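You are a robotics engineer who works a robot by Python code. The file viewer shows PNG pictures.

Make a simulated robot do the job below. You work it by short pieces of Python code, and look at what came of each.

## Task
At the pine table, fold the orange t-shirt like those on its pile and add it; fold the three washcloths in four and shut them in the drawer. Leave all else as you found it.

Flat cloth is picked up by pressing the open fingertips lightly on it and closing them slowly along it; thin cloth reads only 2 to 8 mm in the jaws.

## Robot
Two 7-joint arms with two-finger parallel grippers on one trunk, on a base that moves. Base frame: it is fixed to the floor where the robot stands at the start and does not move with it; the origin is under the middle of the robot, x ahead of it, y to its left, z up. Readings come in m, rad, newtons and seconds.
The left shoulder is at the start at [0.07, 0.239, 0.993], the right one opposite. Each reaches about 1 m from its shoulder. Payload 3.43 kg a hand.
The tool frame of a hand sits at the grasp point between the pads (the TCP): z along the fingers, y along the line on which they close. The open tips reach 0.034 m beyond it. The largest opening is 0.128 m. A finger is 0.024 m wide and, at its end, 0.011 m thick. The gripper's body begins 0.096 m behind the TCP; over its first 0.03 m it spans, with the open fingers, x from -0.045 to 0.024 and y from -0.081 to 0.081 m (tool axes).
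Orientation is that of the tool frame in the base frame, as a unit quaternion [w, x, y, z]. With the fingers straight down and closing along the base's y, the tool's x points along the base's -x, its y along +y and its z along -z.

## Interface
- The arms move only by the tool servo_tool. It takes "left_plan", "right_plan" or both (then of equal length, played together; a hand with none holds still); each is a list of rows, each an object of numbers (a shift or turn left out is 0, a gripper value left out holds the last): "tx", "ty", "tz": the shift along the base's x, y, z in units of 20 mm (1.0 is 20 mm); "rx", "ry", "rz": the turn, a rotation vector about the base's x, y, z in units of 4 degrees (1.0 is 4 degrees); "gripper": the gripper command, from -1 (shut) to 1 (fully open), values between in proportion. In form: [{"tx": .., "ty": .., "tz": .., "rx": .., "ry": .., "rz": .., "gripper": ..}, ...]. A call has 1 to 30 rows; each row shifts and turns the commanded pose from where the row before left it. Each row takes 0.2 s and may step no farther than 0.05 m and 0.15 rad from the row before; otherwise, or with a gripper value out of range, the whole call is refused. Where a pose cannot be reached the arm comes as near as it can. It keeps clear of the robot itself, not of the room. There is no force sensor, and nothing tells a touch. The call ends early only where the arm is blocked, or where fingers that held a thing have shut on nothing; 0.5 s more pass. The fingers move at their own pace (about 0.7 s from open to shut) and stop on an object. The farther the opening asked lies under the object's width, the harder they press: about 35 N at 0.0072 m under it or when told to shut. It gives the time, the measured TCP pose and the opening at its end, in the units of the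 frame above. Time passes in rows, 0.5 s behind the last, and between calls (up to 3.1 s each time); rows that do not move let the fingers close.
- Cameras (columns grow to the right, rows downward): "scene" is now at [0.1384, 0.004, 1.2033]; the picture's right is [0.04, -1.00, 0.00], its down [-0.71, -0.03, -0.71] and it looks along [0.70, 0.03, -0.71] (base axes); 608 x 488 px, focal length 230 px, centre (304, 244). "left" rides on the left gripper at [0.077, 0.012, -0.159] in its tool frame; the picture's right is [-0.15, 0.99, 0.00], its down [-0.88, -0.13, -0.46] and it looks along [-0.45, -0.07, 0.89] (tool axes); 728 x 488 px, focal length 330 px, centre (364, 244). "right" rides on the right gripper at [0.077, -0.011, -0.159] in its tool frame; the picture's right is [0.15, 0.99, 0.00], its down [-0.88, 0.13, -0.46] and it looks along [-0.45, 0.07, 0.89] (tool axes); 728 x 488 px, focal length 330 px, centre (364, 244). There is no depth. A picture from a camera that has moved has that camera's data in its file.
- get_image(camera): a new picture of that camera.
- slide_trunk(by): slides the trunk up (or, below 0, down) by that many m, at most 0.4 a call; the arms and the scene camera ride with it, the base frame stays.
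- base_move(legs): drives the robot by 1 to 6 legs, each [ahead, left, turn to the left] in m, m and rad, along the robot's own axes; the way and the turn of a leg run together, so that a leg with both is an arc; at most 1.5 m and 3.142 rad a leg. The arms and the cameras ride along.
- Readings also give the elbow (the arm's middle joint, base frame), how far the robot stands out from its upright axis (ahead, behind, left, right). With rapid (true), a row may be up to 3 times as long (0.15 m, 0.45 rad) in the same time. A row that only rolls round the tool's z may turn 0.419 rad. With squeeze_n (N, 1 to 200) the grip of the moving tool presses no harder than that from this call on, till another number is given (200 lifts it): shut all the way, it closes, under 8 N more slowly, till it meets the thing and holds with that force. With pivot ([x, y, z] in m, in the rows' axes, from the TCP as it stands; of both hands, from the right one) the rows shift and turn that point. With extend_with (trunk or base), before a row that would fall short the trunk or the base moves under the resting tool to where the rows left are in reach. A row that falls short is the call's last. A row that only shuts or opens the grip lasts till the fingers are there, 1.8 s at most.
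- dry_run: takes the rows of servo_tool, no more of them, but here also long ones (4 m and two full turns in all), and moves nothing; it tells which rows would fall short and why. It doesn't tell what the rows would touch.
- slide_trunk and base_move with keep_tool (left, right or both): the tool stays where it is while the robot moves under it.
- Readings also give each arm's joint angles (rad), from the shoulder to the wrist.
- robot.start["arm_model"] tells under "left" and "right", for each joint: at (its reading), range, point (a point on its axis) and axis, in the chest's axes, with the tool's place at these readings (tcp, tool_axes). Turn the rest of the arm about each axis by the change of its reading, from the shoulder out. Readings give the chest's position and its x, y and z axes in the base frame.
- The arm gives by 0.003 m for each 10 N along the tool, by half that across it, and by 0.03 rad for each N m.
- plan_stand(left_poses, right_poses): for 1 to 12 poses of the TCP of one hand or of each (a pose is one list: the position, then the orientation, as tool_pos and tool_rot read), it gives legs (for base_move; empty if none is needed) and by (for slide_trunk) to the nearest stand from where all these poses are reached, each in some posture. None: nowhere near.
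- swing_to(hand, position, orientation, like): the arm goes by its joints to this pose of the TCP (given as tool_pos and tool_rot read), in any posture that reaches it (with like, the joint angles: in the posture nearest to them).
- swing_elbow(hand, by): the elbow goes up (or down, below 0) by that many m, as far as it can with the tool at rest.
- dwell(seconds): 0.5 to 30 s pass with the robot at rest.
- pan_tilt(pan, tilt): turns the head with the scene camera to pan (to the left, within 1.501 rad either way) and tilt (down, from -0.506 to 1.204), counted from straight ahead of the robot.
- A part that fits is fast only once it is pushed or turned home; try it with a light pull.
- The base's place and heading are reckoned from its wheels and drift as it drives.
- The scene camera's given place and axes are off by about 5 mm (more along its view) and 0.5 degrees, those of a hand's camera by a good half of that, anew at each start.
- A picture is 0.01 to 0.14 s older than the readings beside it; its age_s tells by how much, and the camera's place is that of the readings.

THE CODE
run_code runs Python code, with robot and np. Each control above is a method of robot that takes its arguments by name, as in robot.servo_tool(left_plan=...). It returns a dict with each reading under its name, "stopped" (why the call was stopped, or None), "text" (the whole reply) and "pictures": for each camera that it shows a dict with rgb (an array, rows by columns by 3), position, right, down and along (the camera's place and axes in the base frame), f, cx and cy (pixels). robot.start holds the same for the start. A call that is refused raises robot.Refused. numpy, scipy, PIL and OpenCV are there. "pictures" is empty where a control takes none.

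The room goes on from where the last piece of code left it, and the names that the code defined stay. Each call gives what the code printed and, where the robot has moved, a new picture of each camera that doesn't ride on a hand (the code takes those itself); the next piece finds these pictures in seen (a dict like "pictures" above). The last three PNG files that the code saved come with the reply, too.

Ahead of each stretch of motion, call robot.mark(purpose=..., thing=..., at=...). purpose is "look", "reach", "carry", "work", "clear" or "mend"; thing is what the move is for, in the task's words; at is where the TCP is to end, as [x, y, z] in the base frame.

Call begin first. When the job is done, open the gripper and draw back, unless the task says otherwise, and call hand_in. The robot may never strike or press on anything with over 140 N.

Request:
begin()

```text
The code runs in /workdir/runs/start0.
time_s: 0.0
left_tool_pos: [0.4782, 0.3559, 0.8392]
left_tool_rot: [0.0, 0.0, 1.0, 0.0]
left_width: 0.128
left_joint angles: [1.721, 1.159, -1.501, 2.15, 1.733, -1.709, 1.005]
left_elbow: [0.269, 0.619, 1.026]
right_tool_pos: [0.5659, -0.2, 0.8377]
right_tool_rot: [0.001, 0.003, 1.0, 0.003]
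right_width: 0.128
right_joint angles: [1.656, 0.728, -1.457, 1.913, 1.686, -1.702, 1.204]
right_elbow: [0.41, -0.5001, 1.026]
trunk travel left (down, up): [-0.473, 0.467]
robot x, y, heading: [-0.0023, -0.0001, 0.001]
stands out: [0.62, 0.3, 0.69, 0.57]
chest position: [0.0037, 0.0006, 0.9928]
chest axes: [[1.0, 0.0, -0.0038], [0.0, 1.0, -0.0006], [0.0038, 0.0006, 1.0]]
head pan, tilt: [0.04, 0.784]
at 0 s; pictures: scene
```

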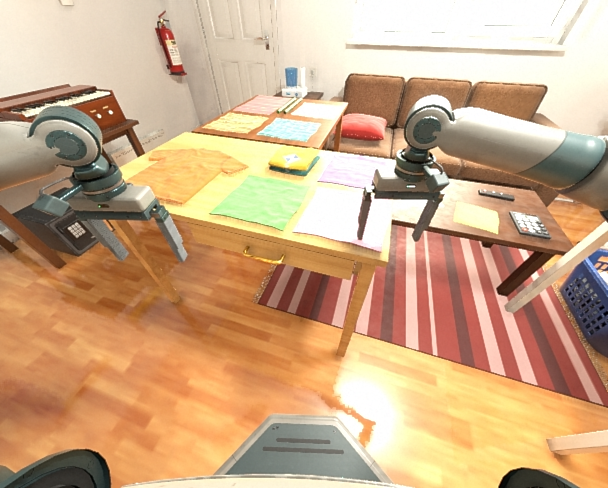

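```python
from PIL import Image
import json
print(robot.start.keys())
print(robot.start['text'])
print(robot.start['arm_model'])
def save(p,name,scale=1,crop=None):
    im=Image.fromarray(np.asarray(p['rgb']).astype(np.uint8))
    if crop: im=im.crop(crop)
    if scale!=1: im=im.resize((int(im.width*scale),int(im.height*scale)),Image.LANCZOS)
    im.save(name)
s=robot.get_image(camera='scene')
print(s.keys())
P=s['pictures']['scene']
print({k:v for k,v in P.items() if k!='rgb'})
save(P,'s0.png',4,(100,70,420,300))
L=robot.get_image(camera='left')['pictures']['left']; R=robot.get_image(camera='right')['pictures']['right']
save(L,'l0.png');save(R,'r0.png')
```

```text
dict_keys(['stopped', 'text', 'time_s', 'left_tool_pos', 'left_tool_rot', 'left_width', 'left_joint angles', 'left_elbow', 'right_tool_pos', 'right_tool_rot', 'right_width', 'right_joint angles', 'right_elbow', 'trunk travel left (down, up)', 'robot x, y, heading', 'stands out', 'chest position', 'chest axes', 'head pan, tilt', 'pictures', 'arm_model'])
time_s: 0.0
left_tool_pos: [0.4782, 0.3559, 0.8392]
left_tool_rot: [0.0, 0.0, 1.0, 0.0]
left_width: 0.128
left_joint angles: [1.721, 1.159, -1.501, 2.15, 1.733, -1.709, 1.005]
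left_elbow: [0.269, 0.619, 1.026]
right_tool_pos: [0.5659, -0.2, 0.8377]
right_tool_rot: [0.001, 0.003, 1.0, 0.003]
right_width: 0.128
right_joint angles: [1.656, 0.728, -1.457, 1.913, 1.686, -1.702, 1.204]
right_elbow: [0.41, -0.5001, 1.026]
trunk travel left (down, up): [-0.473, 0.467]
robot x, y, heading: [-0.0023, -0.0001, 0.001]
stands out: [0.62, 0.3, 0.69, 0.57]
chest position: [0.0037, 0.0006, 0.9928]
chest axes: [[1.0, 0.0, -0.0038], [0.0, 1.0, -0.0006], [0.0038, 0.0006, 1.0]]
head pan, tilt: [0.04, 0.784]
{'left': {'at': [1.72072, 1.15855, -1.50133, 2.1499, 1.73294, -1.7085, 1.00496], 'range': [[-1.15192, 2.96706], [-0.40143, 2.56563], [-2.56563, 2.56563], [0.03491, 2.51327], [-2.86234, 2.86234], [-2.00713, 2.00713], [-3.00197, 3.00197]], 'point': [[0.0663, 0.1627, 0.0007], [0.0663, 0.2388, 0.0008], [0.1172, 0.3566, 0.0087], [0.265, 0.6183, 0.0341], [0.3489, 0.5461, 0.0546], [0.4703, 0.3548, 0.0868], [0.4707, 0.3548, 0.0318]], 'axis': [[0.0, -1.0, -0.0006], [-0.1531, -0.0006, 0.9882], [-0.3959, -0.9162, -0.0619], [0.2156, -0.0272, -0.9761], [-0.5304, 0.836, -0.1405], [-0.8439, -0.5364, -0.006], [-0.0067, -0.0006, 1.0]], 'slides': [False, False, False, False, False, False, False], 'tcp': [0.4719, 0.3549, -0.1492], 'tool_axes': [[-1.0, -0.0003, -0.0067], [-0.0003, 1.0, 0.0006], [0.0067, 0.0006, -1.0]]}, 'right': {'at': [1.65614, 0.7271, -1.45787, 1.91288, 1.68616, -1.70187, 1.20358], 'range': [[-1.15192, 2.96706], [-0.40143, 2.56563], [-2.56563, 2.56563], [0.03491, 2.51327], [-2.86234, 2.86234], [-2.00713, 2.00713], [-3.00197, 3.00197]], 'point': [[0.0663, -0.1639, 0.0005], [0.0663, -0.2401, 0.0005], [0.1619, -0.3255, 0.009], [0.4062, -0.5006, 0.0344], [0.475, -0.4136, 0.0533], [0.5576, -0.2025, 0.0852], [0.5581, -0.2022, 0.0302]], 'axis': [[0.0, -1.0, -0.0006],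 [0.089, 0.0006, -0.996], [0.7441, -0.6648, 0.066], [-0.163, -0.0848, 0.983], [0.3607, 0.9222, 0.1394], [0.931, -0.365, 0.0059], [0.0087, 0.006, -0.9999]], 'slides': [False, False, False, False, False, False, False], 'tcp': [0.5596, -0.2011, -0.1508], 'tool_axes': [[-0.9999, 0.0064, -0.0086], [0.0064, 1.0, 0.0061], [0.0087, 0.006, -0.9999]]}}
dict_keys(['stopped', 'text', 'taken', 'pictures'])
{'position': array([0.1384, 0.004 , 1.2033]), 'right': array([ 3.930e-02, -9.992e-01,  5.000e-04]), 'down': array([-0.7084, -0.0282, -0.7053]), 'along': array([ 0.7047,  0.0274, -0.7089]), 'f': 230.2, 'cx': 304.0, 'cy': 244.0, 'age_s': 0.037}
at 0 s; pictures: s0.png, l0.png, r0.png
```

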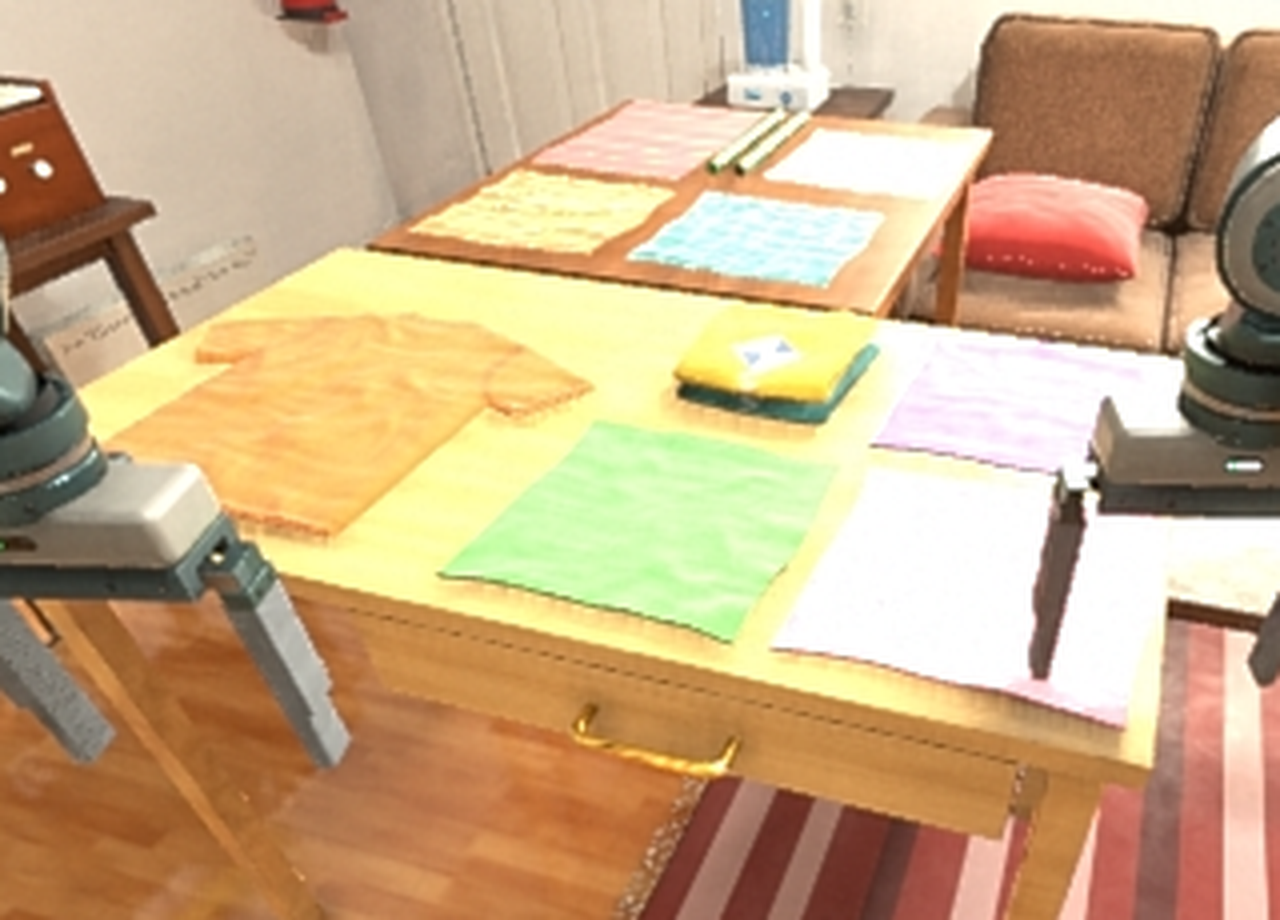

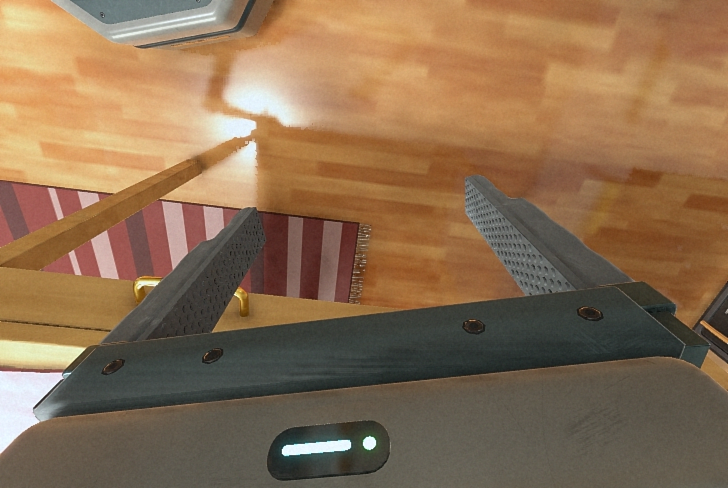

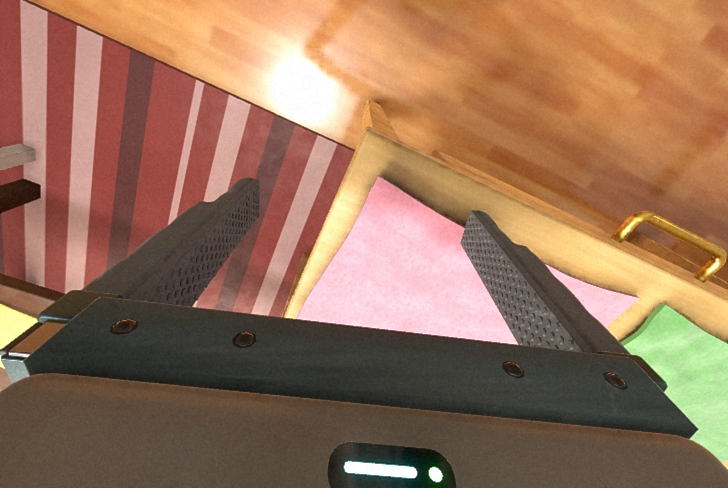

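```python
def ray(p,u,v):
    d=np.array(p['along'])+np.array(p['right'])*(u-p['cx'])/p['f']+np.array(p['down'])*(v-p['cy'])/p['f']
    return np.array(p['position']),d/np.linalg.norm(d)
def onz(p,u,v,z):
    o,d=ray(p,u,v); return o+d*(z-o[2])/d[2]
def tri(*obs):
    A=np.zeros((3,3));b=np.zeros(3);rs=[]
    for p,u,v in obs:
        o,d=ray(p,u,v);M=np.eye(3)-np.outer(d,d);A+=M;b+=M@o;rs.append((o,M))
    x=np.linalg.solve(A,b)
    return x,[float(np.linalg.norm(M@(x-o))) for o,M in rs]
def proj(p,X):
    d=np.asarray(X)-np.array(p['position'])
    z=d@np.array(p['along'])
    return p['cx']+p['f']*(d@np.array(p['right']))/z, p['cy']+p['f']*(d@np.array(p['down']))/z
np.set_printoptions(precision=4,suppress=True)
c=lambda x,y:(x/4+100,y/4+70)
print(tri((P,*c(1122,726)),(R,378,177)))
print(tri((P,*c(772,648)),(R,638,296)))
print(tri((P,*c(731,641)),(R,664,304)))
print(tri((P,*c(1150,768)),(R,368,130)))
print('handle',tri((P,*c(722,770)),(R,640,217),(L,140,283)))
print('handle',tri((P,*c(580,735)),(R,722,255),(L,243,293)))
import cv2
def ortho(p,z,x0,x1,y0,y1,res=0.001,th=0,org=(0,0)):
    xs=np.arange(x1,x0,-res); ys=np.arange(y1,y0,-res)
    X,Y=np.meshgrid(xs,ys,indexing='ij')
    cs,sn=np.cos(th),np.sin(th)
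    pts=np.stack([org[0]+cs*X-sn*Y,org[1]+sn*X+cs*Y,np.full_like(X,z)],-1)
    u,v=proj(p,pts)
    zz=(pts-np.array(p['position']))@np.array(p['along'])
    u=np.where(zz>0.01,u,-10)
    return cv2.remap(np.asarray(p['rgb']).astype(np.uint8),(u-0.5).astype(np.float32),(v-0.5).astype(np.float32),cv2.INTER_CUBIC)
from PIL import ImageDraw
def grid(img,x0,x1,y0,y1,res,step=0.1):
    im=Image.fromarray(img);d=ImageDraw.Draw(im,'RGBA')
    for x in np.arange(np.ceil(x0/step)*step,x1,step):
        r=(x1-x)/res; d.line([(0,r),(im.width,r)],fill=(0,0,255,70)); d.text((2,r),f'{x:.2f}',fill=(0,0,0,255))
    for y in np.arange(np.ceil(y0/step)*step,y1,step):
        cc=(y1-y)/res; d.line([(cc,0),(cc,im.height)],fill=(0,0,255,70)); d.text((cc+2,2),f'{y:.2f}',fill=(0,0,0,255))
    return im
```

```text
(array([ 0.5572, -0.1866,  0.757 ]), [0.006140173802512425, 0.006140173802512439])
(array([0.6276, 0.0545, 0.758 ]), [0.0005998241158232772, 0.0005998241158231863])
(array([0.6341, 0.0846, 0.7569]), [0.0013434471036368287, 0.0013434471036370677])
(array([ 0.5251, -0.1988,  0.754 ]), [0.005642711581778717, 0.0056427115817789105])
handle (array([0.5741, 0.0873, 0.6856]), [0.0027044404045714317, 0.002819816633258333, 0.002669245632067338])
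handle (array([0.6039, 0.1988, 0.6857]), [0.002812368209662767, 0.0023285112599346833, 0.0023129080185700117])
at 0 s; pictures: none, as the robot has not moved
```

```python
img=ortho(P,0.756,0.4,1.7,-0.4,1.2,0.0015)
grid(img,0.4,1.7,-0.4,1.2,0.0015).save('o.png')
save(P,'s1.png',10,(255,135,335,185))
for n,q in dict(nr=(1150,768),fl=(340,248),fr=(1180,357),e1=(280,570),e2=(700,677),l=(80,385)).items(): print(n,onz(P,*c(*q),0.755))
```

```text
nr [ 0.5278 -0.1939  0.755 ]
fl [1.3988 0.687  0.755 ]
fr [ 1.1178 -0.3526  0.755 ]
e1 [0.7082 0.4525 0.755 ]
e2 [0.5996 0.1033 0.755 ]
l [1.0068 0.7992 0.755 ]
at 0 s; pictures: o.png, s1.png
```

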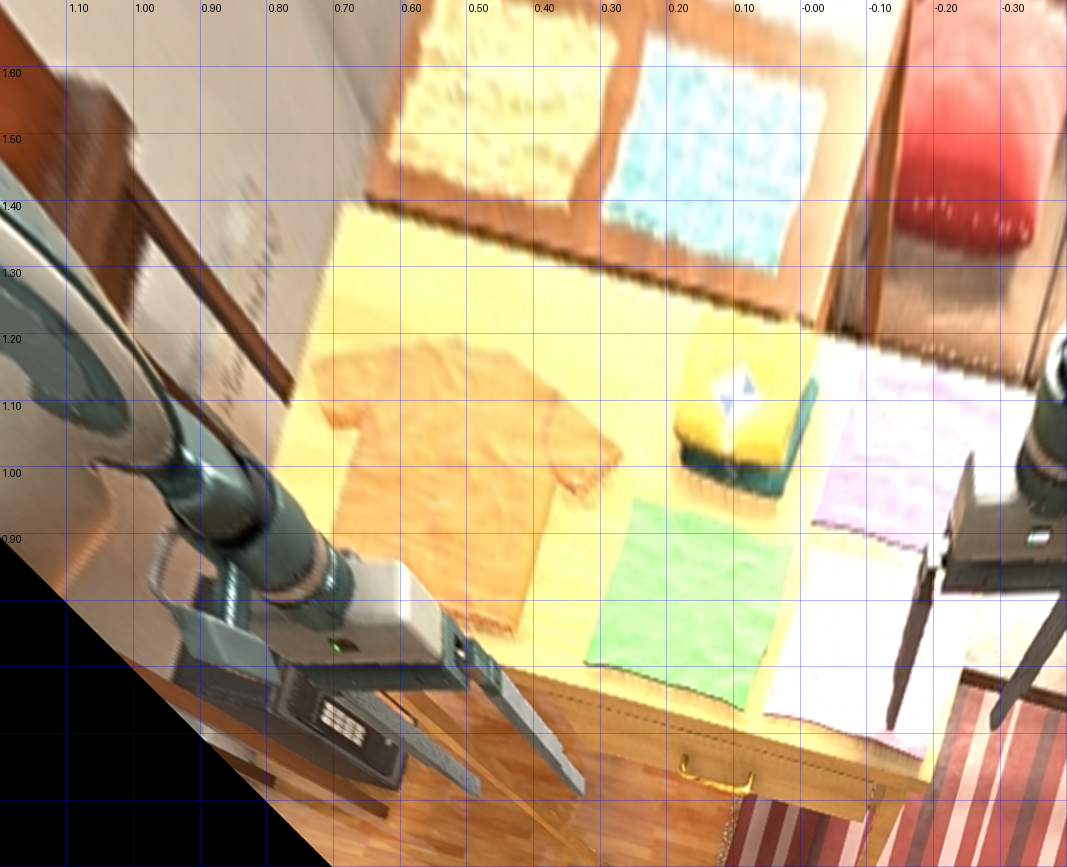

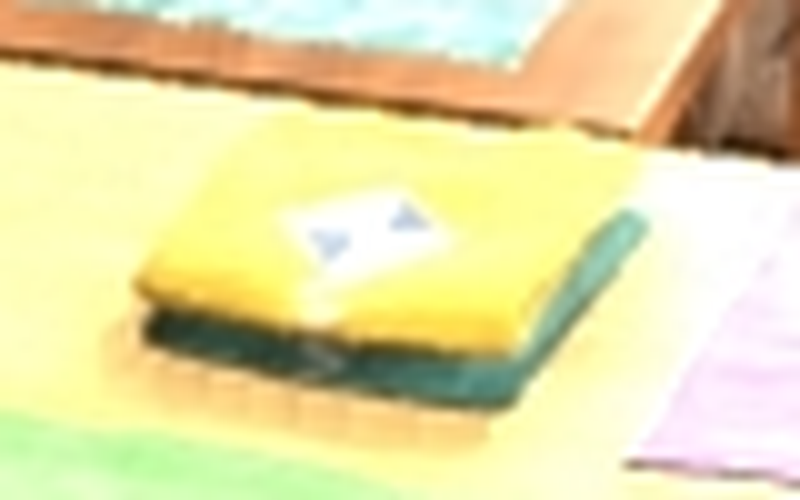

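```python
TH=np.radians(-15.3); ORG=np.array([0.528,-0.194])
img=ortho(P,0.756,-0.15,0.75,-0.1,1.2,0.00125,TH,ORG)
grid(img,-0.15,0.75,-0.1,1.2,0.00125).save('o.png')
for z in (0.15,0.2,0.25,0.3): print(z,onz(P,305,415,z),onz(P,275,416,z),onz(P,215,475,z))
for z in (0.9,1.0,1.05): print('chest',onz(P,305,475,z))
print(tri((P,305,415),(L,190,40)))
print(onz(P,341,355,0),onz(P,177,303,0))
help(robot.dry_run); help(robot.servo_tool); help(robot.mark); help(robot.base_move)
```

```text
0.15 [0.291  0.0058 0.15  ] [0.2837 0.1167 0.15  ] [0.1225 0.2905 0.15  ]
0.2 [0.2838 0.0057 0.2   ] [0.2768 0.1113 0.2   ] [0.1233 0.2769 0.2   ]
0.25 [0.2765 0.0056 0.25  ] [0.2699 0.106  0.25  ] [0.124  0.2633 0.25  ]
0.3 [0.2693 0.0055 0.3   ] [0.263  0.1006 0.3   ] [0.1248 0.2497 0.3   ]
chest [0.1371 0.0029 0.9   ]
chest [0.1375 0.0032 1.    ]
chest [0.1378 0.0034 1.05  ]
(array([0.2837, 0.0081, 0.1759]), [0.004202562794562093, 0.004202562794562058])
[ 0.5622 -0.1644  0.    ] [0.8164 0.7766 0.    ]
Help on function call in module __main__:

call(**given)

Help on function call in module __main__:

call(**given)

Help on function call in module __main__:

call(**given)

Help on function call in module __main__:

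call(**given)
at 0 s; pictures: o.png
```

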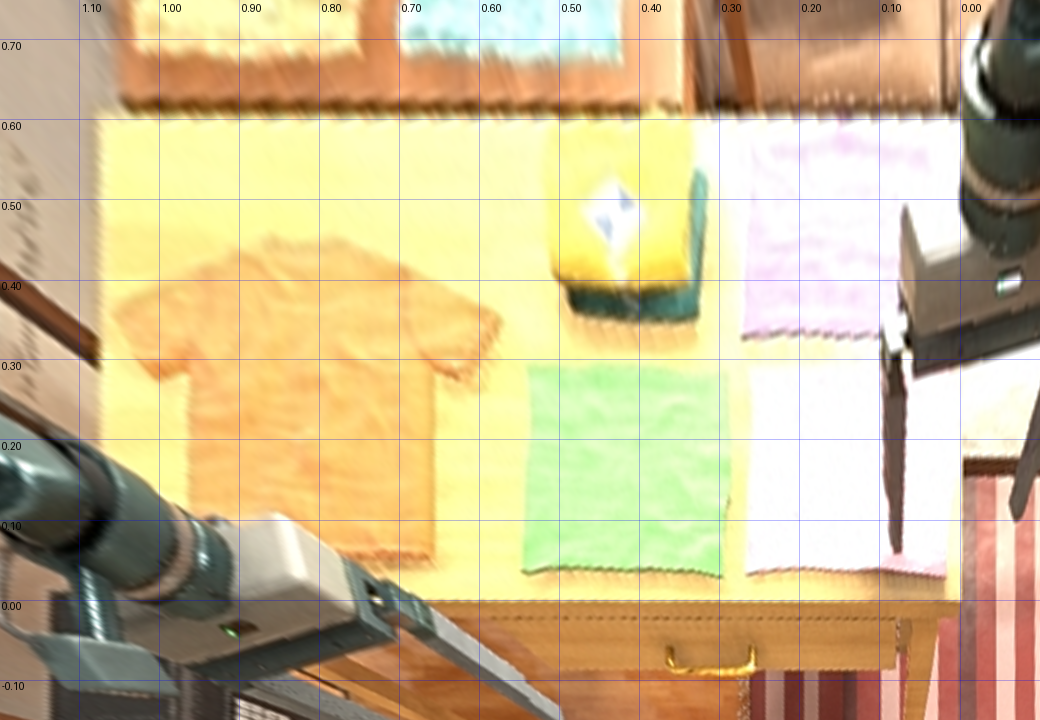

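```python
def toT(X):
    X=np.asarray(X,float);d=X[:2]-ORG;cs,sn=np.cos(TH),np.sin(TH)
    return np.array([cs*d[0]+sn*d[1],-sn*d[0]+cs*d[1]]+list(X[2:]))
def toB(X):
    X=np.asarray(X,float);cs,sn=np.cos(TH),np.sin(TH)
    return np.array([ORG[0]+cs*X[0]-sn*X[1],ORG[1]+sn*X[0]+cs*X[1]]+list(X[2:]))
for n,q in dict(organleg=(62,266),organleg2=(8,252),safe=(78,255),safe2=(98,243),tleg=(177,303),rleg=(341,355),chair=(510,309),chair2=(550,445)).items(): print(n,toT(onz(P,*q,0)))
img=ortho(P,0.0,-1.0,1.2,-1.0,2.4,0.003,TH,ORG)
grid(img,-1.0,1.2,-1.0,2.4,0.003,0.2).save('o.png')
print(toT([0,0]))
```

```text
organleg [0.0225 1.938  0.    ]
organleg2 [0.0002 2.4337 0.    ]
safe [0.1292 1.9312 0.    ]
safe2 [0.2629 1.9052 0.    ]
tleg [0.0221 1.0123 0.    ]
rleg [0.0252 0.0376 0.    ]
chair [ 0.5683 -0.8416  0.    ]
chair2 [-0.0603 -0.8146  0.    ]
[-0.5605  0.0478]
at 0 s; pictures: o.png
```

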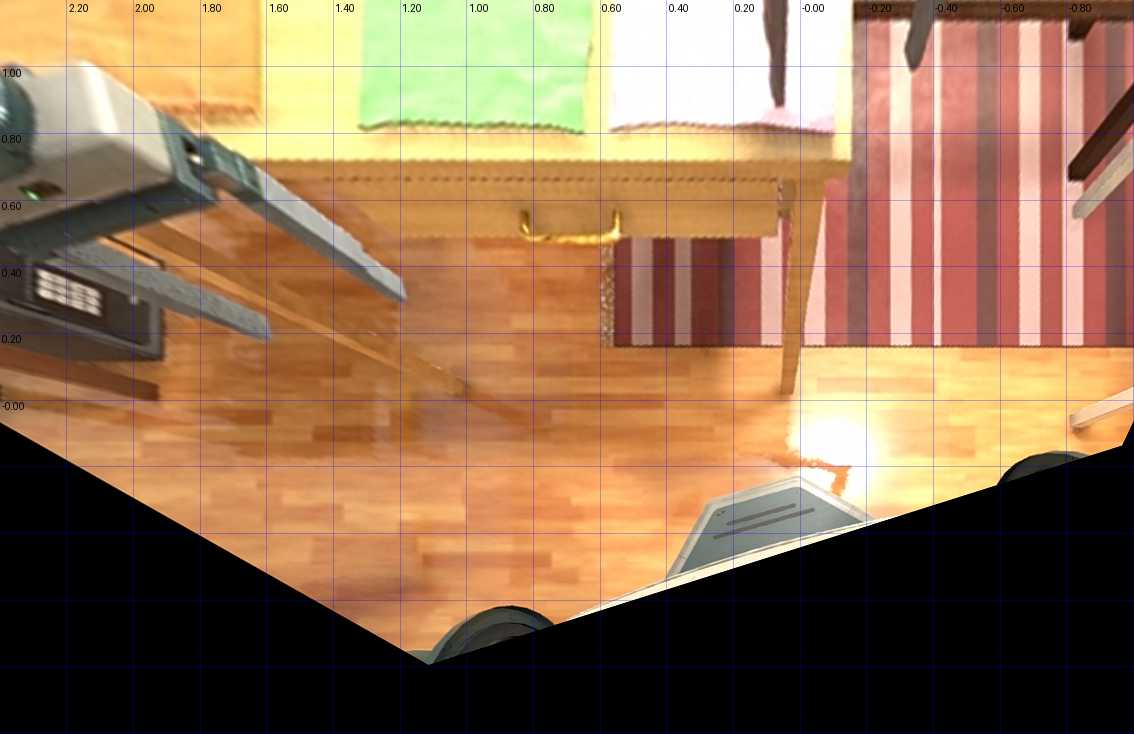

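```python
def leg_to(st,xy,h):
    x,y,h0=st['robot x, y, heading']
    d=np.array(xy)-[x,y];cs,sn=np.cos(h0),np.sin(h0)
    d=np.array([cs*d[0]+sn*d[1],-sn*d[0]+cs*d[1]]);t=h-h0
    if abs(t)>1e-3:
        V=np.array([[np.sin(t),-(1-np.cos(t))],[1-np.cos(t),np.sin(t)]])/t
        d=np.linalg.solve(V,d)
    return [float(d[0]),float(d[1]),float(t)]
robot.mark(purpose='reach',thing='orange t-shirt',at=[float(v) for v in toB([0.29,0.58,0.99])])
st=robot.slide_trunk(by=0.15)
lg=leg_to(st,toB([-0.28,0.78]),TH);print(lg)
st=robot.base_move(legs=[lg]);print(st['text'])
st=robot.pan_tilt(pan=0.0,tilt=1.0);print(st['text'])
def pics():
    global P,L,R
    P=robot.get_image(camera='scene')['pictures']['scene'];L=robot.get_image(camera='left')['pictures']['left']; R=robot.get_image(camera='right')['pictures']['right']
def saveh(p,name,scale=1):
    im=Image.fromarray(np.asarray(p['rgb']).astype(np.uint8)).rotate(180)
    if scale!=1: im=im.resize((int(im.width*scale),int(im.height*scale)),Image.LANCZOS)
    im.save(name)
pics();saveh(L,'l.png');saveh(R,'r.png',1.5)
grid(ortho(P,0.756,-0.1,0.7,-0.1,1.2,0.001,TH,ORG),-0.1,0.7,-0.1,1.2,0.001).save('o.png')
```

```text
[0.3791975595853878, 0.690628347209898, -0.26803537555513246]
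time_s: 6.4
left_tool_pos: [1.0286, 0.8495, 0.9882]
left_tool_rot: [-0.002, 0.131, 0.991, -0.002]
left_width: 0.128
left_joint angles: [1.717, 1.159, -1.496, 2.154, 1.735, -1.71, 1.009]
left_elbow: [0.894, 1.157, 1.175]
right_tool_pos: [0.969, 0.29, 0.9874]
right_tool_rot: [0.0, 0.134, 0.991, 0.001]
right_width: 0.128
right_joint angles: [1.656, 0.73, -1.457, 1.916, 1.688, -1.702, 1.204]
right_elbow: [0.739, 0.039, 1.176]
trunk travel left (down, up): [-0.623, 0.317]
robot x, y, heading: [0.4712, 0.6288, -0.265]
stands out: [0.62, 0.3, 0.7, 0.57]
chest position: [0.4795, 0.6303, 1.143]
chest axes: [[0.9656, -0.26, -0.0049], [0.2599, 0.9656, -0.0023], [0.0054, 0.001, 1.0]]
head pan, tilt: [0.04, 0.784]
time_s: 7.6
left_tool_pos: [1.0274, 0.8483, 0.9889]
left_tool_rot: [-0.001, 0.131, 0.991, -0.001]
left_width: 0.128
left_joint angles: [1.716, 1.159, -1.497, 2.152, 1.733, -1.71, 1.005]
left_elbow: [0.894, 1.157, 1.175]
right_tool_pos: [0.9678, 0.2888, 0.9877]
right_tool_rot: [0.0, 0.134, 0.991, 0.002]
right_width: 0.128
right_joint angles: [1.656, 0.728, -1.459, 1.913, 1.686, -1.702, 1.204]
right_elbow: [0.739, 0.04, 1.176]
trunk travel left (down, up): [-0.623, 0.317]
robot x, y, heading: [0.4708, 0.6284, -0.265]
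stands out: [0.62, 0.3, 0.69, 0.57]
chest position: [0.4775, 0.6285, 1.143]
chest axes: [[0.9656, -0.2599, -0.0038], [0.2599, 0.9656, -0.0007], [0.0038, -0.0004, 1.0]]
head pan, tilt: [0.002, 1.0]
at 8 s; pictures: scene, l.png, r.png, o.png
```

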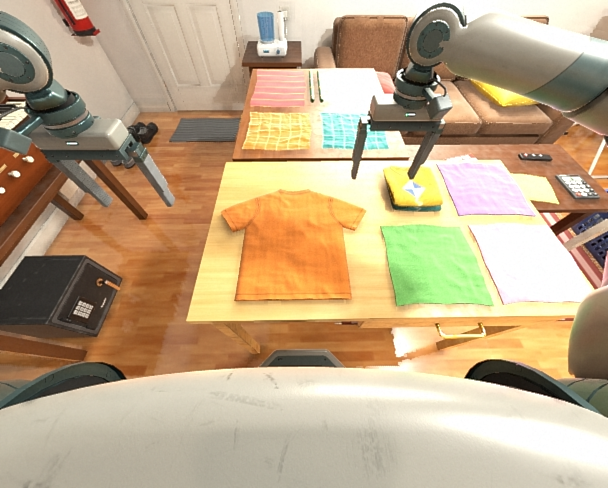

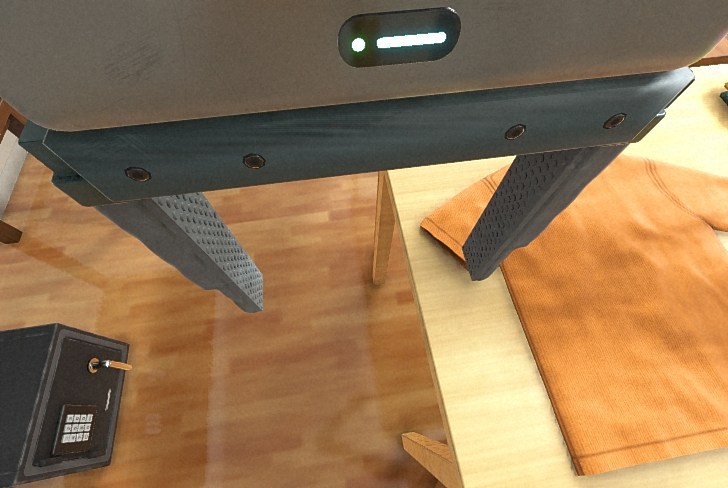

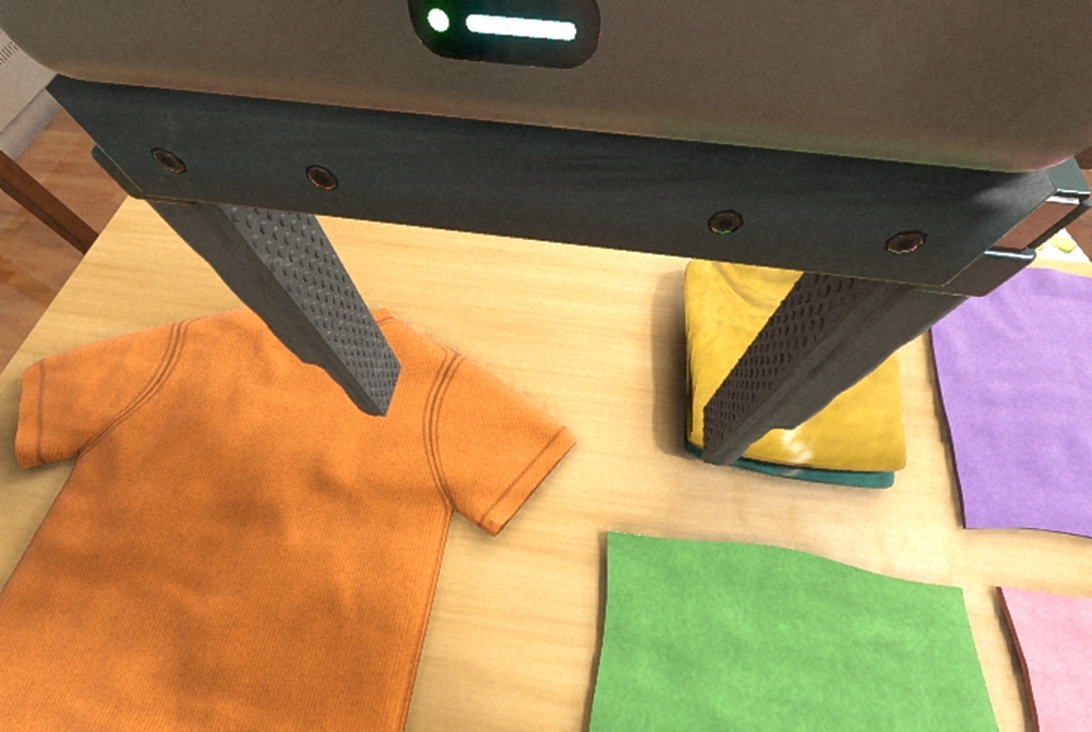

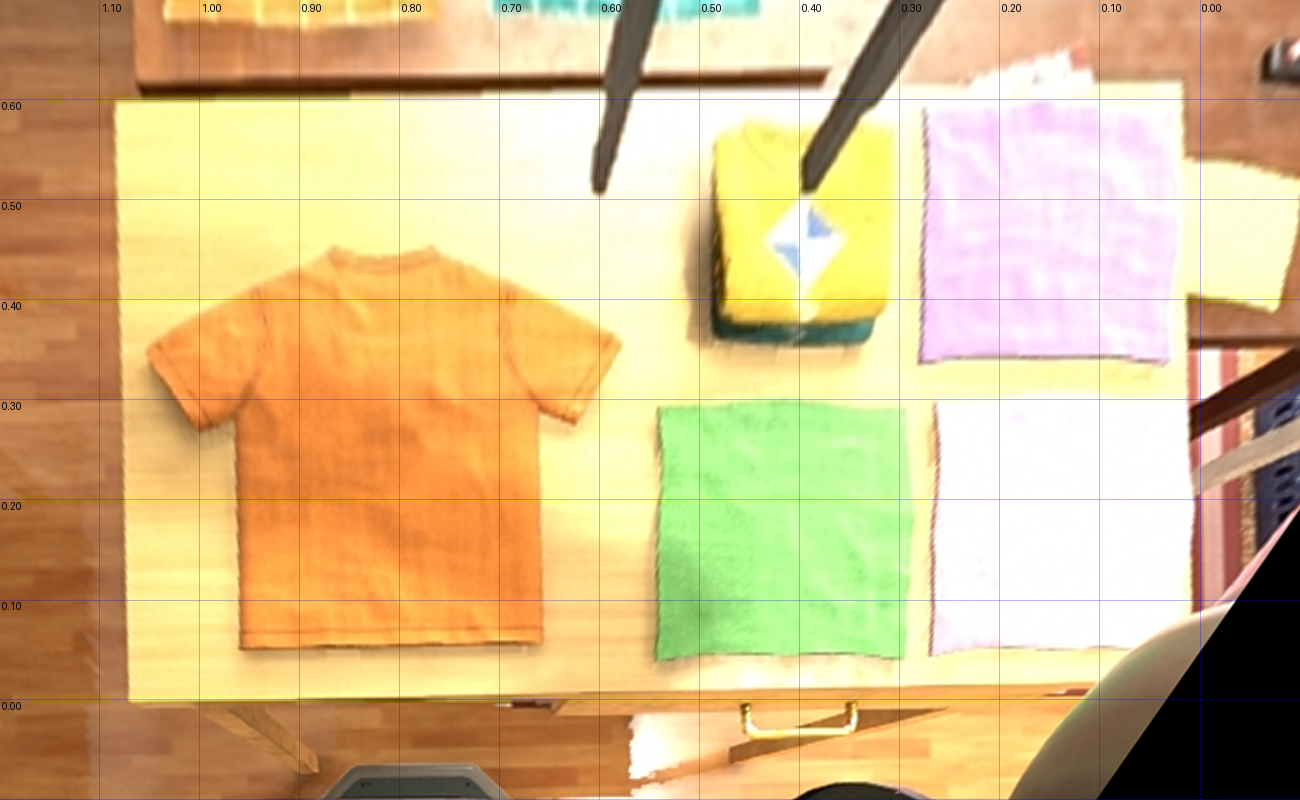

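```python
grid(ortho(R,0.757,0.1,0.62,0.25,1.1,0.0007,TH,ORG),0.1,0.62,0.25,1.1,0.0007,0.05).save('or.png')
grid(ortho(L,0.757,0.0,0.55,0.6,1.15,0.0007,TH,ORG),0.0,0.55,0.6,1.15,0.0007,0.05).save('ol.png')
im=Image.fromarray(R['rgb']).rotate(180).crop((430,150,640,345)).resize((1260,1170),Image.LANCZOS);im.save('pile.png')
```

```text
at 8 s; pictures: or.png, ol.png, pile.png
```

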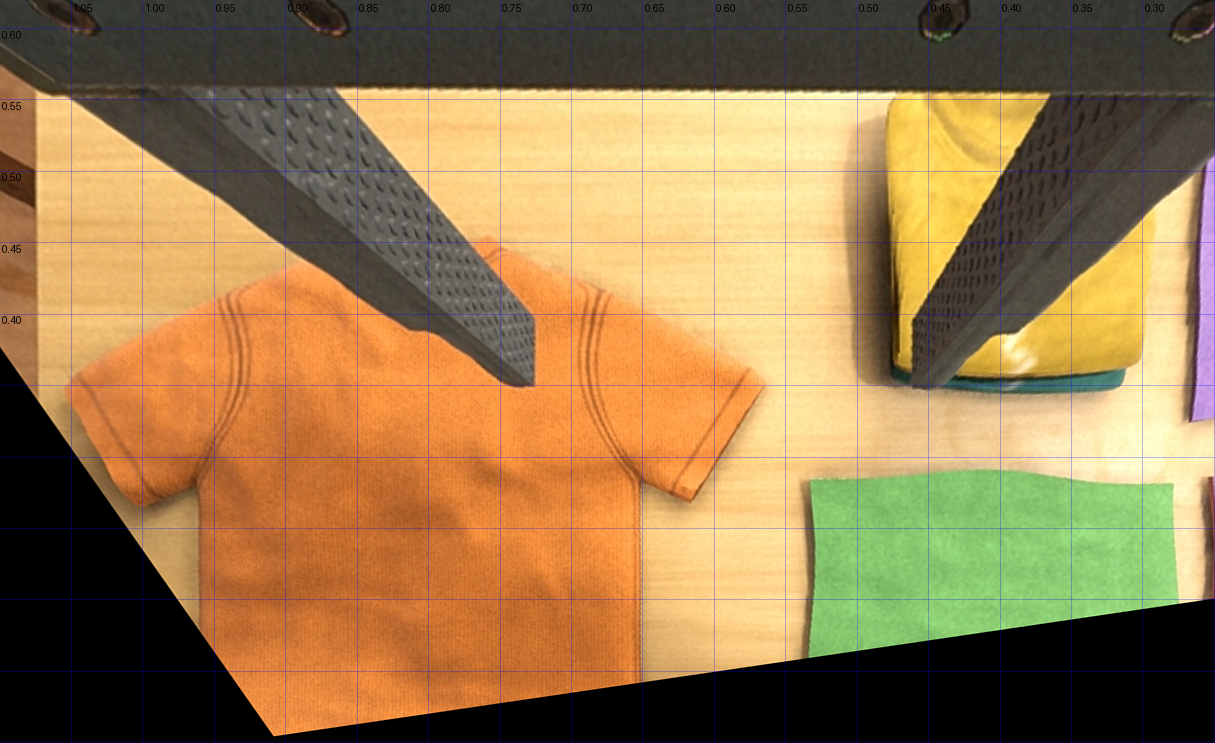

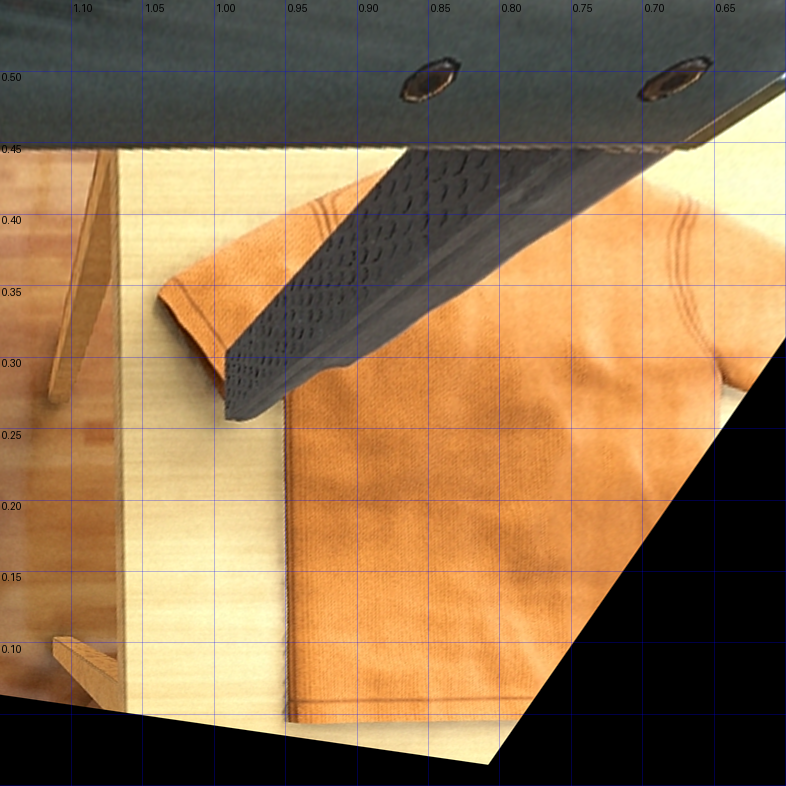

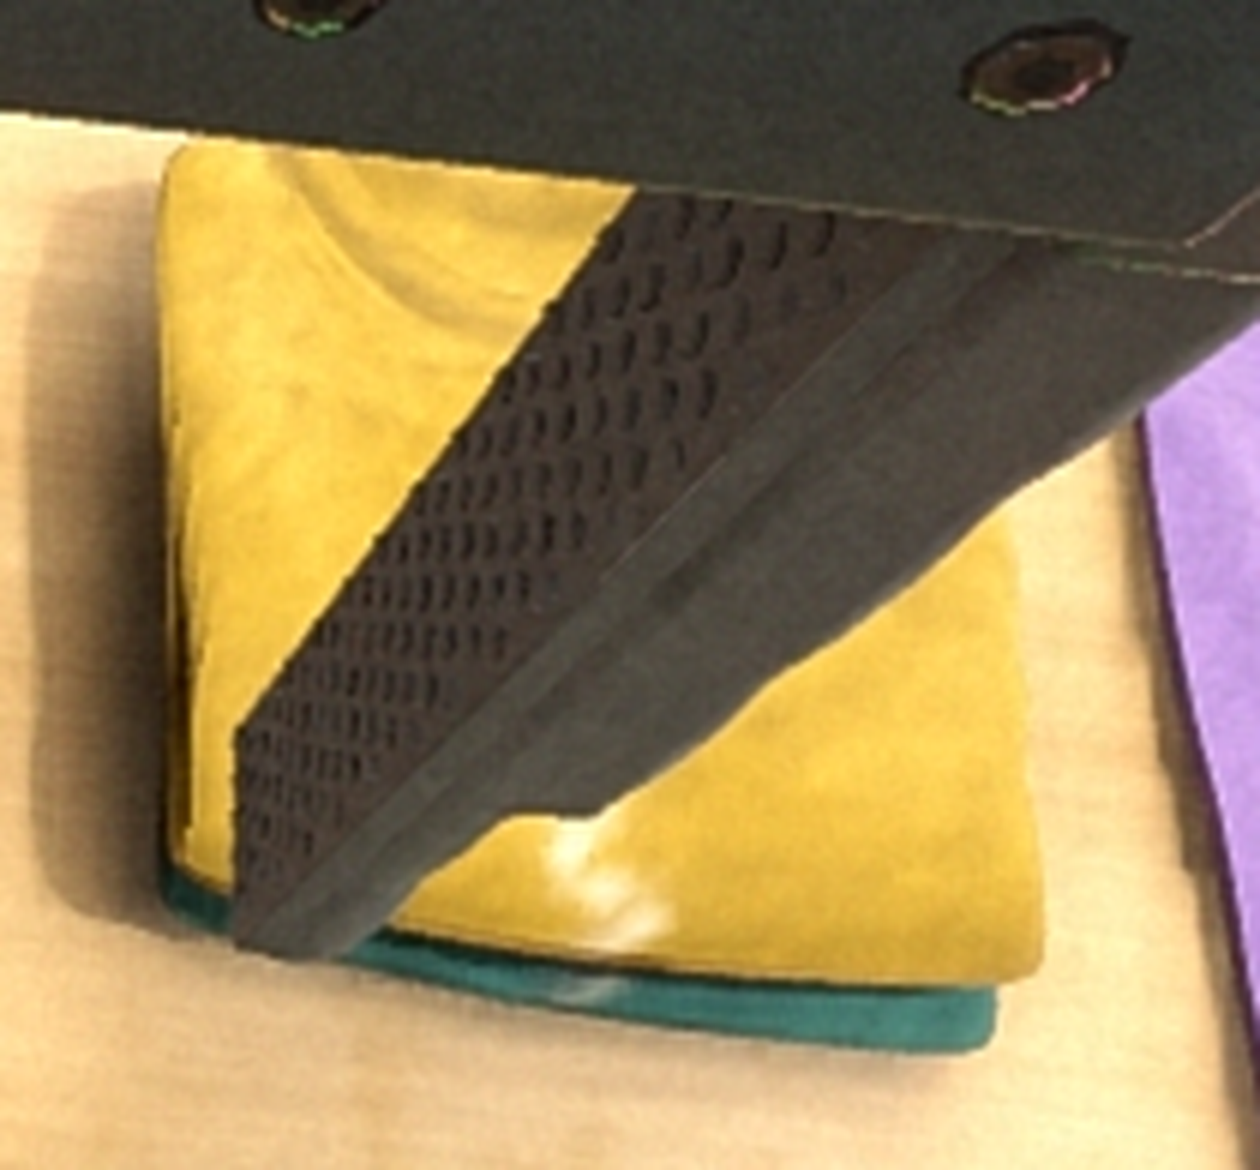

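```python
def ob(p,a,b,z): 
    u,v=proj(p,toB([a,b,z])); return (p,u,v)
def T3(*o):
    x,e=tri(*o); return toT(x),np.round(e,4)
oR=lambda x,y: ob(R,0.62-y*0.0007,1.1-x*0.0007,0.757)
oL=lambda x,y: ob(L,0.55-y*0.0007,1.15-x*0.0007,0.757)
oP=lambda x,y: ob(P,0.7-y*0.001,1.2-x*0.001,0.756)
print('Lsleeve tip',T3(oR(66,390),oL(158,293),oP(147,353)))
print('L seam top',T3(oR(229,293),oL(322,200),oP(260,288)))
print('R seam top',T3(oR(600,290),oL(688,200),oP(510,286)))
print('R armpit',T3(oR(641,482),oL(724,385),oP(539,409)))
print('R sleeve tip',T3(oR(765,385),oP(622,345)))
print('R sleeve low',T3(oR(692,502),oP(576,424)))
print('L hem',T3(oL(287,722),oP(240,649)))
print('green fl',T3(oR(810,480),oP(657,408)))
print('green fr',T3(oR(1173,484),oP(906,410)))
print('yellow nr',T3(oR(1140,362),oP(888,312)))
print('yellow nl',T3(oR(897,362),oP(727,316)))
print('yellow fl',T3(oR(892,100),oP(718,140)))
print('teal nr',T3(oR(1123,386),oP(873,338)))
save(P,'s.png',8,(370,150,460,225))
from scipy.spatial.transform import Rotation as Ro
AM=robot.start['arm_model']
def fk(h,q,full=False):
    m=AM[h];Rm=np.eye(3);t=np.zeros(3);pts=[]
    for i in range(7):
        p=np.array(m['point'][i]);ax=np.array(m['axis'][i]);ax=ax/np.linalg.norm(ax)
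        pts.append(Rm@p+t)
        Ri=Ro.from_rotvec(ax*(q[i]-m['at'][i])).as_matrix()
        t=t+Rm@(p-Ri@p);Rm=Rm@Ri
    pos=Rm@np.array(m['tcp'])+t; rot=Rm@np.array(m['tool_axes']).T
    return (pos,rot,np.array(pts)) if full else (pos,rot)
for h in ('left','right'):
    p=np.array(AM[h]['point']);print(np.linalg.norm(p[3]-p[1]),np.linalg.norm(p[5]-p[3]),np.linalg.norm(np.array(AM[h]['tcp'])-p[5]))
```

```text
Lsleeve tip (array([0.3412, 1.0447, 0.7654]), array([0.0034, 0.0031, 0.0045]))
L seam top (array([0.4059, 0.9328, 0.7655]), array([0.0048, 0.0039, 0.0054]))
R seam top (array([0.4077, 0.6827, 0.765 ]), array([0.0072, 0.0054, 0.0087]))
R armpit (array([0.2808, 0.6557, 0.7651]), array([0.0061, 0.0039, 0.0079]))
R sleeve tip (array([0.3577, 0.5699, 0.7475]), array([0.0067, 0.0067]))
R sleeve low (array([0.2716, 0.6201, 0.7571]), array([0.0054, 0.0054]))
L hem (array([0.0469, 0.9557, 0.7693]), array([0.0004, 0.0004]))
green fl (array([0.2866, 0.5388, 0.7591]), array([0.0063, 0.0063]))
green fr (array([0.2787, 0.3002, 0.774 ]), array([0.0069, 0.0069]))
yellow nr (array([0.3508, 0.3383, 0.7985]), array([0.0065, 0.0065]))
yellow nl (array([0.3597, 0.482 , 0.7806]), array([0.0045, 0.0045]))
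yellow fl (array([0.5553, 0.4789, 0.7558]), array([0.0052, 0.0052]))
teal nr (array([0.342 , 0.3378, 0.7808]), array([0.007, 0.007]))
0.42966362424575805 0.33816804993967126 0.236005444852444
0.429582902359952 0.3381807357020799 0.23601262678085677
at 8 s; pictures: s.png
```

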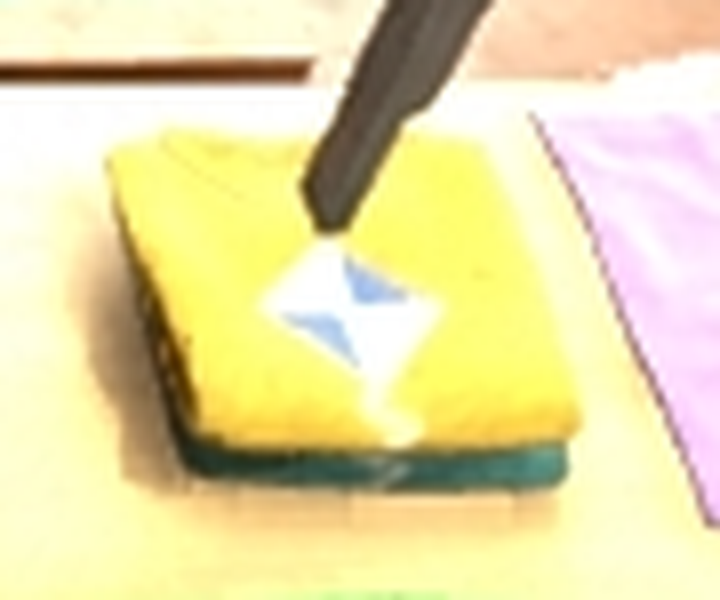

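```python
def q2R(q): return Ro.from_quat([q[1],q[2],q[3],q[0]])
def R2q(r): x=r.as_quat(); return [float(x[3]),float(x[0]),float(x[1]),float(x[2])]
def tipcorners(st,h):
    p=np.array(st[h+'_tool_pos']);r=q2R(st[h+'_tool_rot']);w=st[h+'_width']/2
    return [p+r.apply([sx*0.012,sy*w,0.034]) for sy in(-1,1) for sx in (-1,1)]
ims=[]
for h,p in (('left',L),('right',R)):
    tc=tipcorners(st,h)
    for k in (0,2):
        uv=[proj(p,x) for x in tc[k:k+2]];cu,cv=np.mean(uv,0).astype(int)
        im=Image.fromarray(p['rgb']).crop((cu-35,cv-35,cu+35,cv+35)).resize((560,560),Image.BICUBIC);d=ImageDraw.Draw(im)
        for u,v in uv: x=(u-cu+35)*8;y=(v-cv+35)*8;d.ellipse([x-4,y-4,x+4,y+4],outline='cyan')
        ims.append(im);print(h,uv,cu,cv)
W=Image.new('RGB',(1120,1120))
for i,im in enumerate(ims):W.paste(im,((i%2)*560,(i//2)*560))
W.save('t.png')
ims=[]
for h in ('left','right'):
    tc=tipcorners(st,h)
    for k in (0,2):
        uv=[proj(P,x) for x in tc[k:k+2]];cu,cv=np.mean(uv,0).astype(int)
        im=Image.fromarray(P['rgb']).crop((cu-14,cv-14,cu+14,cv+14)).resize((420,420),Image.BICUBIC);d=ImageDraw.Draw(im)
        for u,v in uv: x=(u-cu+14)*15;y=(v-cv+14)*15;d.ellipse([x-4,y-4,x+4,y+4],outline='cyan')
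        ims.append(im);print(h,uv,cu,cv)
W=Image.new('RGB',(840,840))
for i,im in enumerate(ims):W.paste(im,((i%2)*420,(i//2)*420))
W.save('t2.png')
```

```text
left [(np.float64(269.2338950941323), np.float64(244.0659297747786)), (np.float64(258.6681985534002), np.float64(210.30526646128348))] 263 227
left [(np.float64(465.3703103668325), np.float64(217.7323084335015)), (np.float64(465.07253112417214), np.float64(181.09157833681445))] 465 199
right [(np.float64(261.76614476857446), np.float64(219.05839026252335)), (np.float64(262.0101505596099), np.float64(182.31113799666866))] 261 200
right [(np.float64(458.7916671476411), np.float64(245.41231655202037)), (np.float64(469.4077707642198), np.float64(211.57466628741696))] 464 228
left [(np.float64(174.53906005500426), np.float64(198.4196878557796)), (np.float64(171.21271036191752), np.float64(206.49028284380285))] 172 202
left [(np.float64(117.63796425283516), np.float64(198.44085393183008)), (np.float64(112.85660026478592), np.float64(206.5080894222507))] 115 202
right [(np.float64(411.88476548000824), np.float64(172.86807898955925)), (np.float64(414.3323948674343), np.float64(179.64519253067022))] 413 176
right [(np.float64(359.7653586835316), np.float64(172.4300768396743)), (np.float64(360.99714902252146), np.float64(179.19719584506035))] 360 175
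at 8 s; pictures: t.png, t2.png
```

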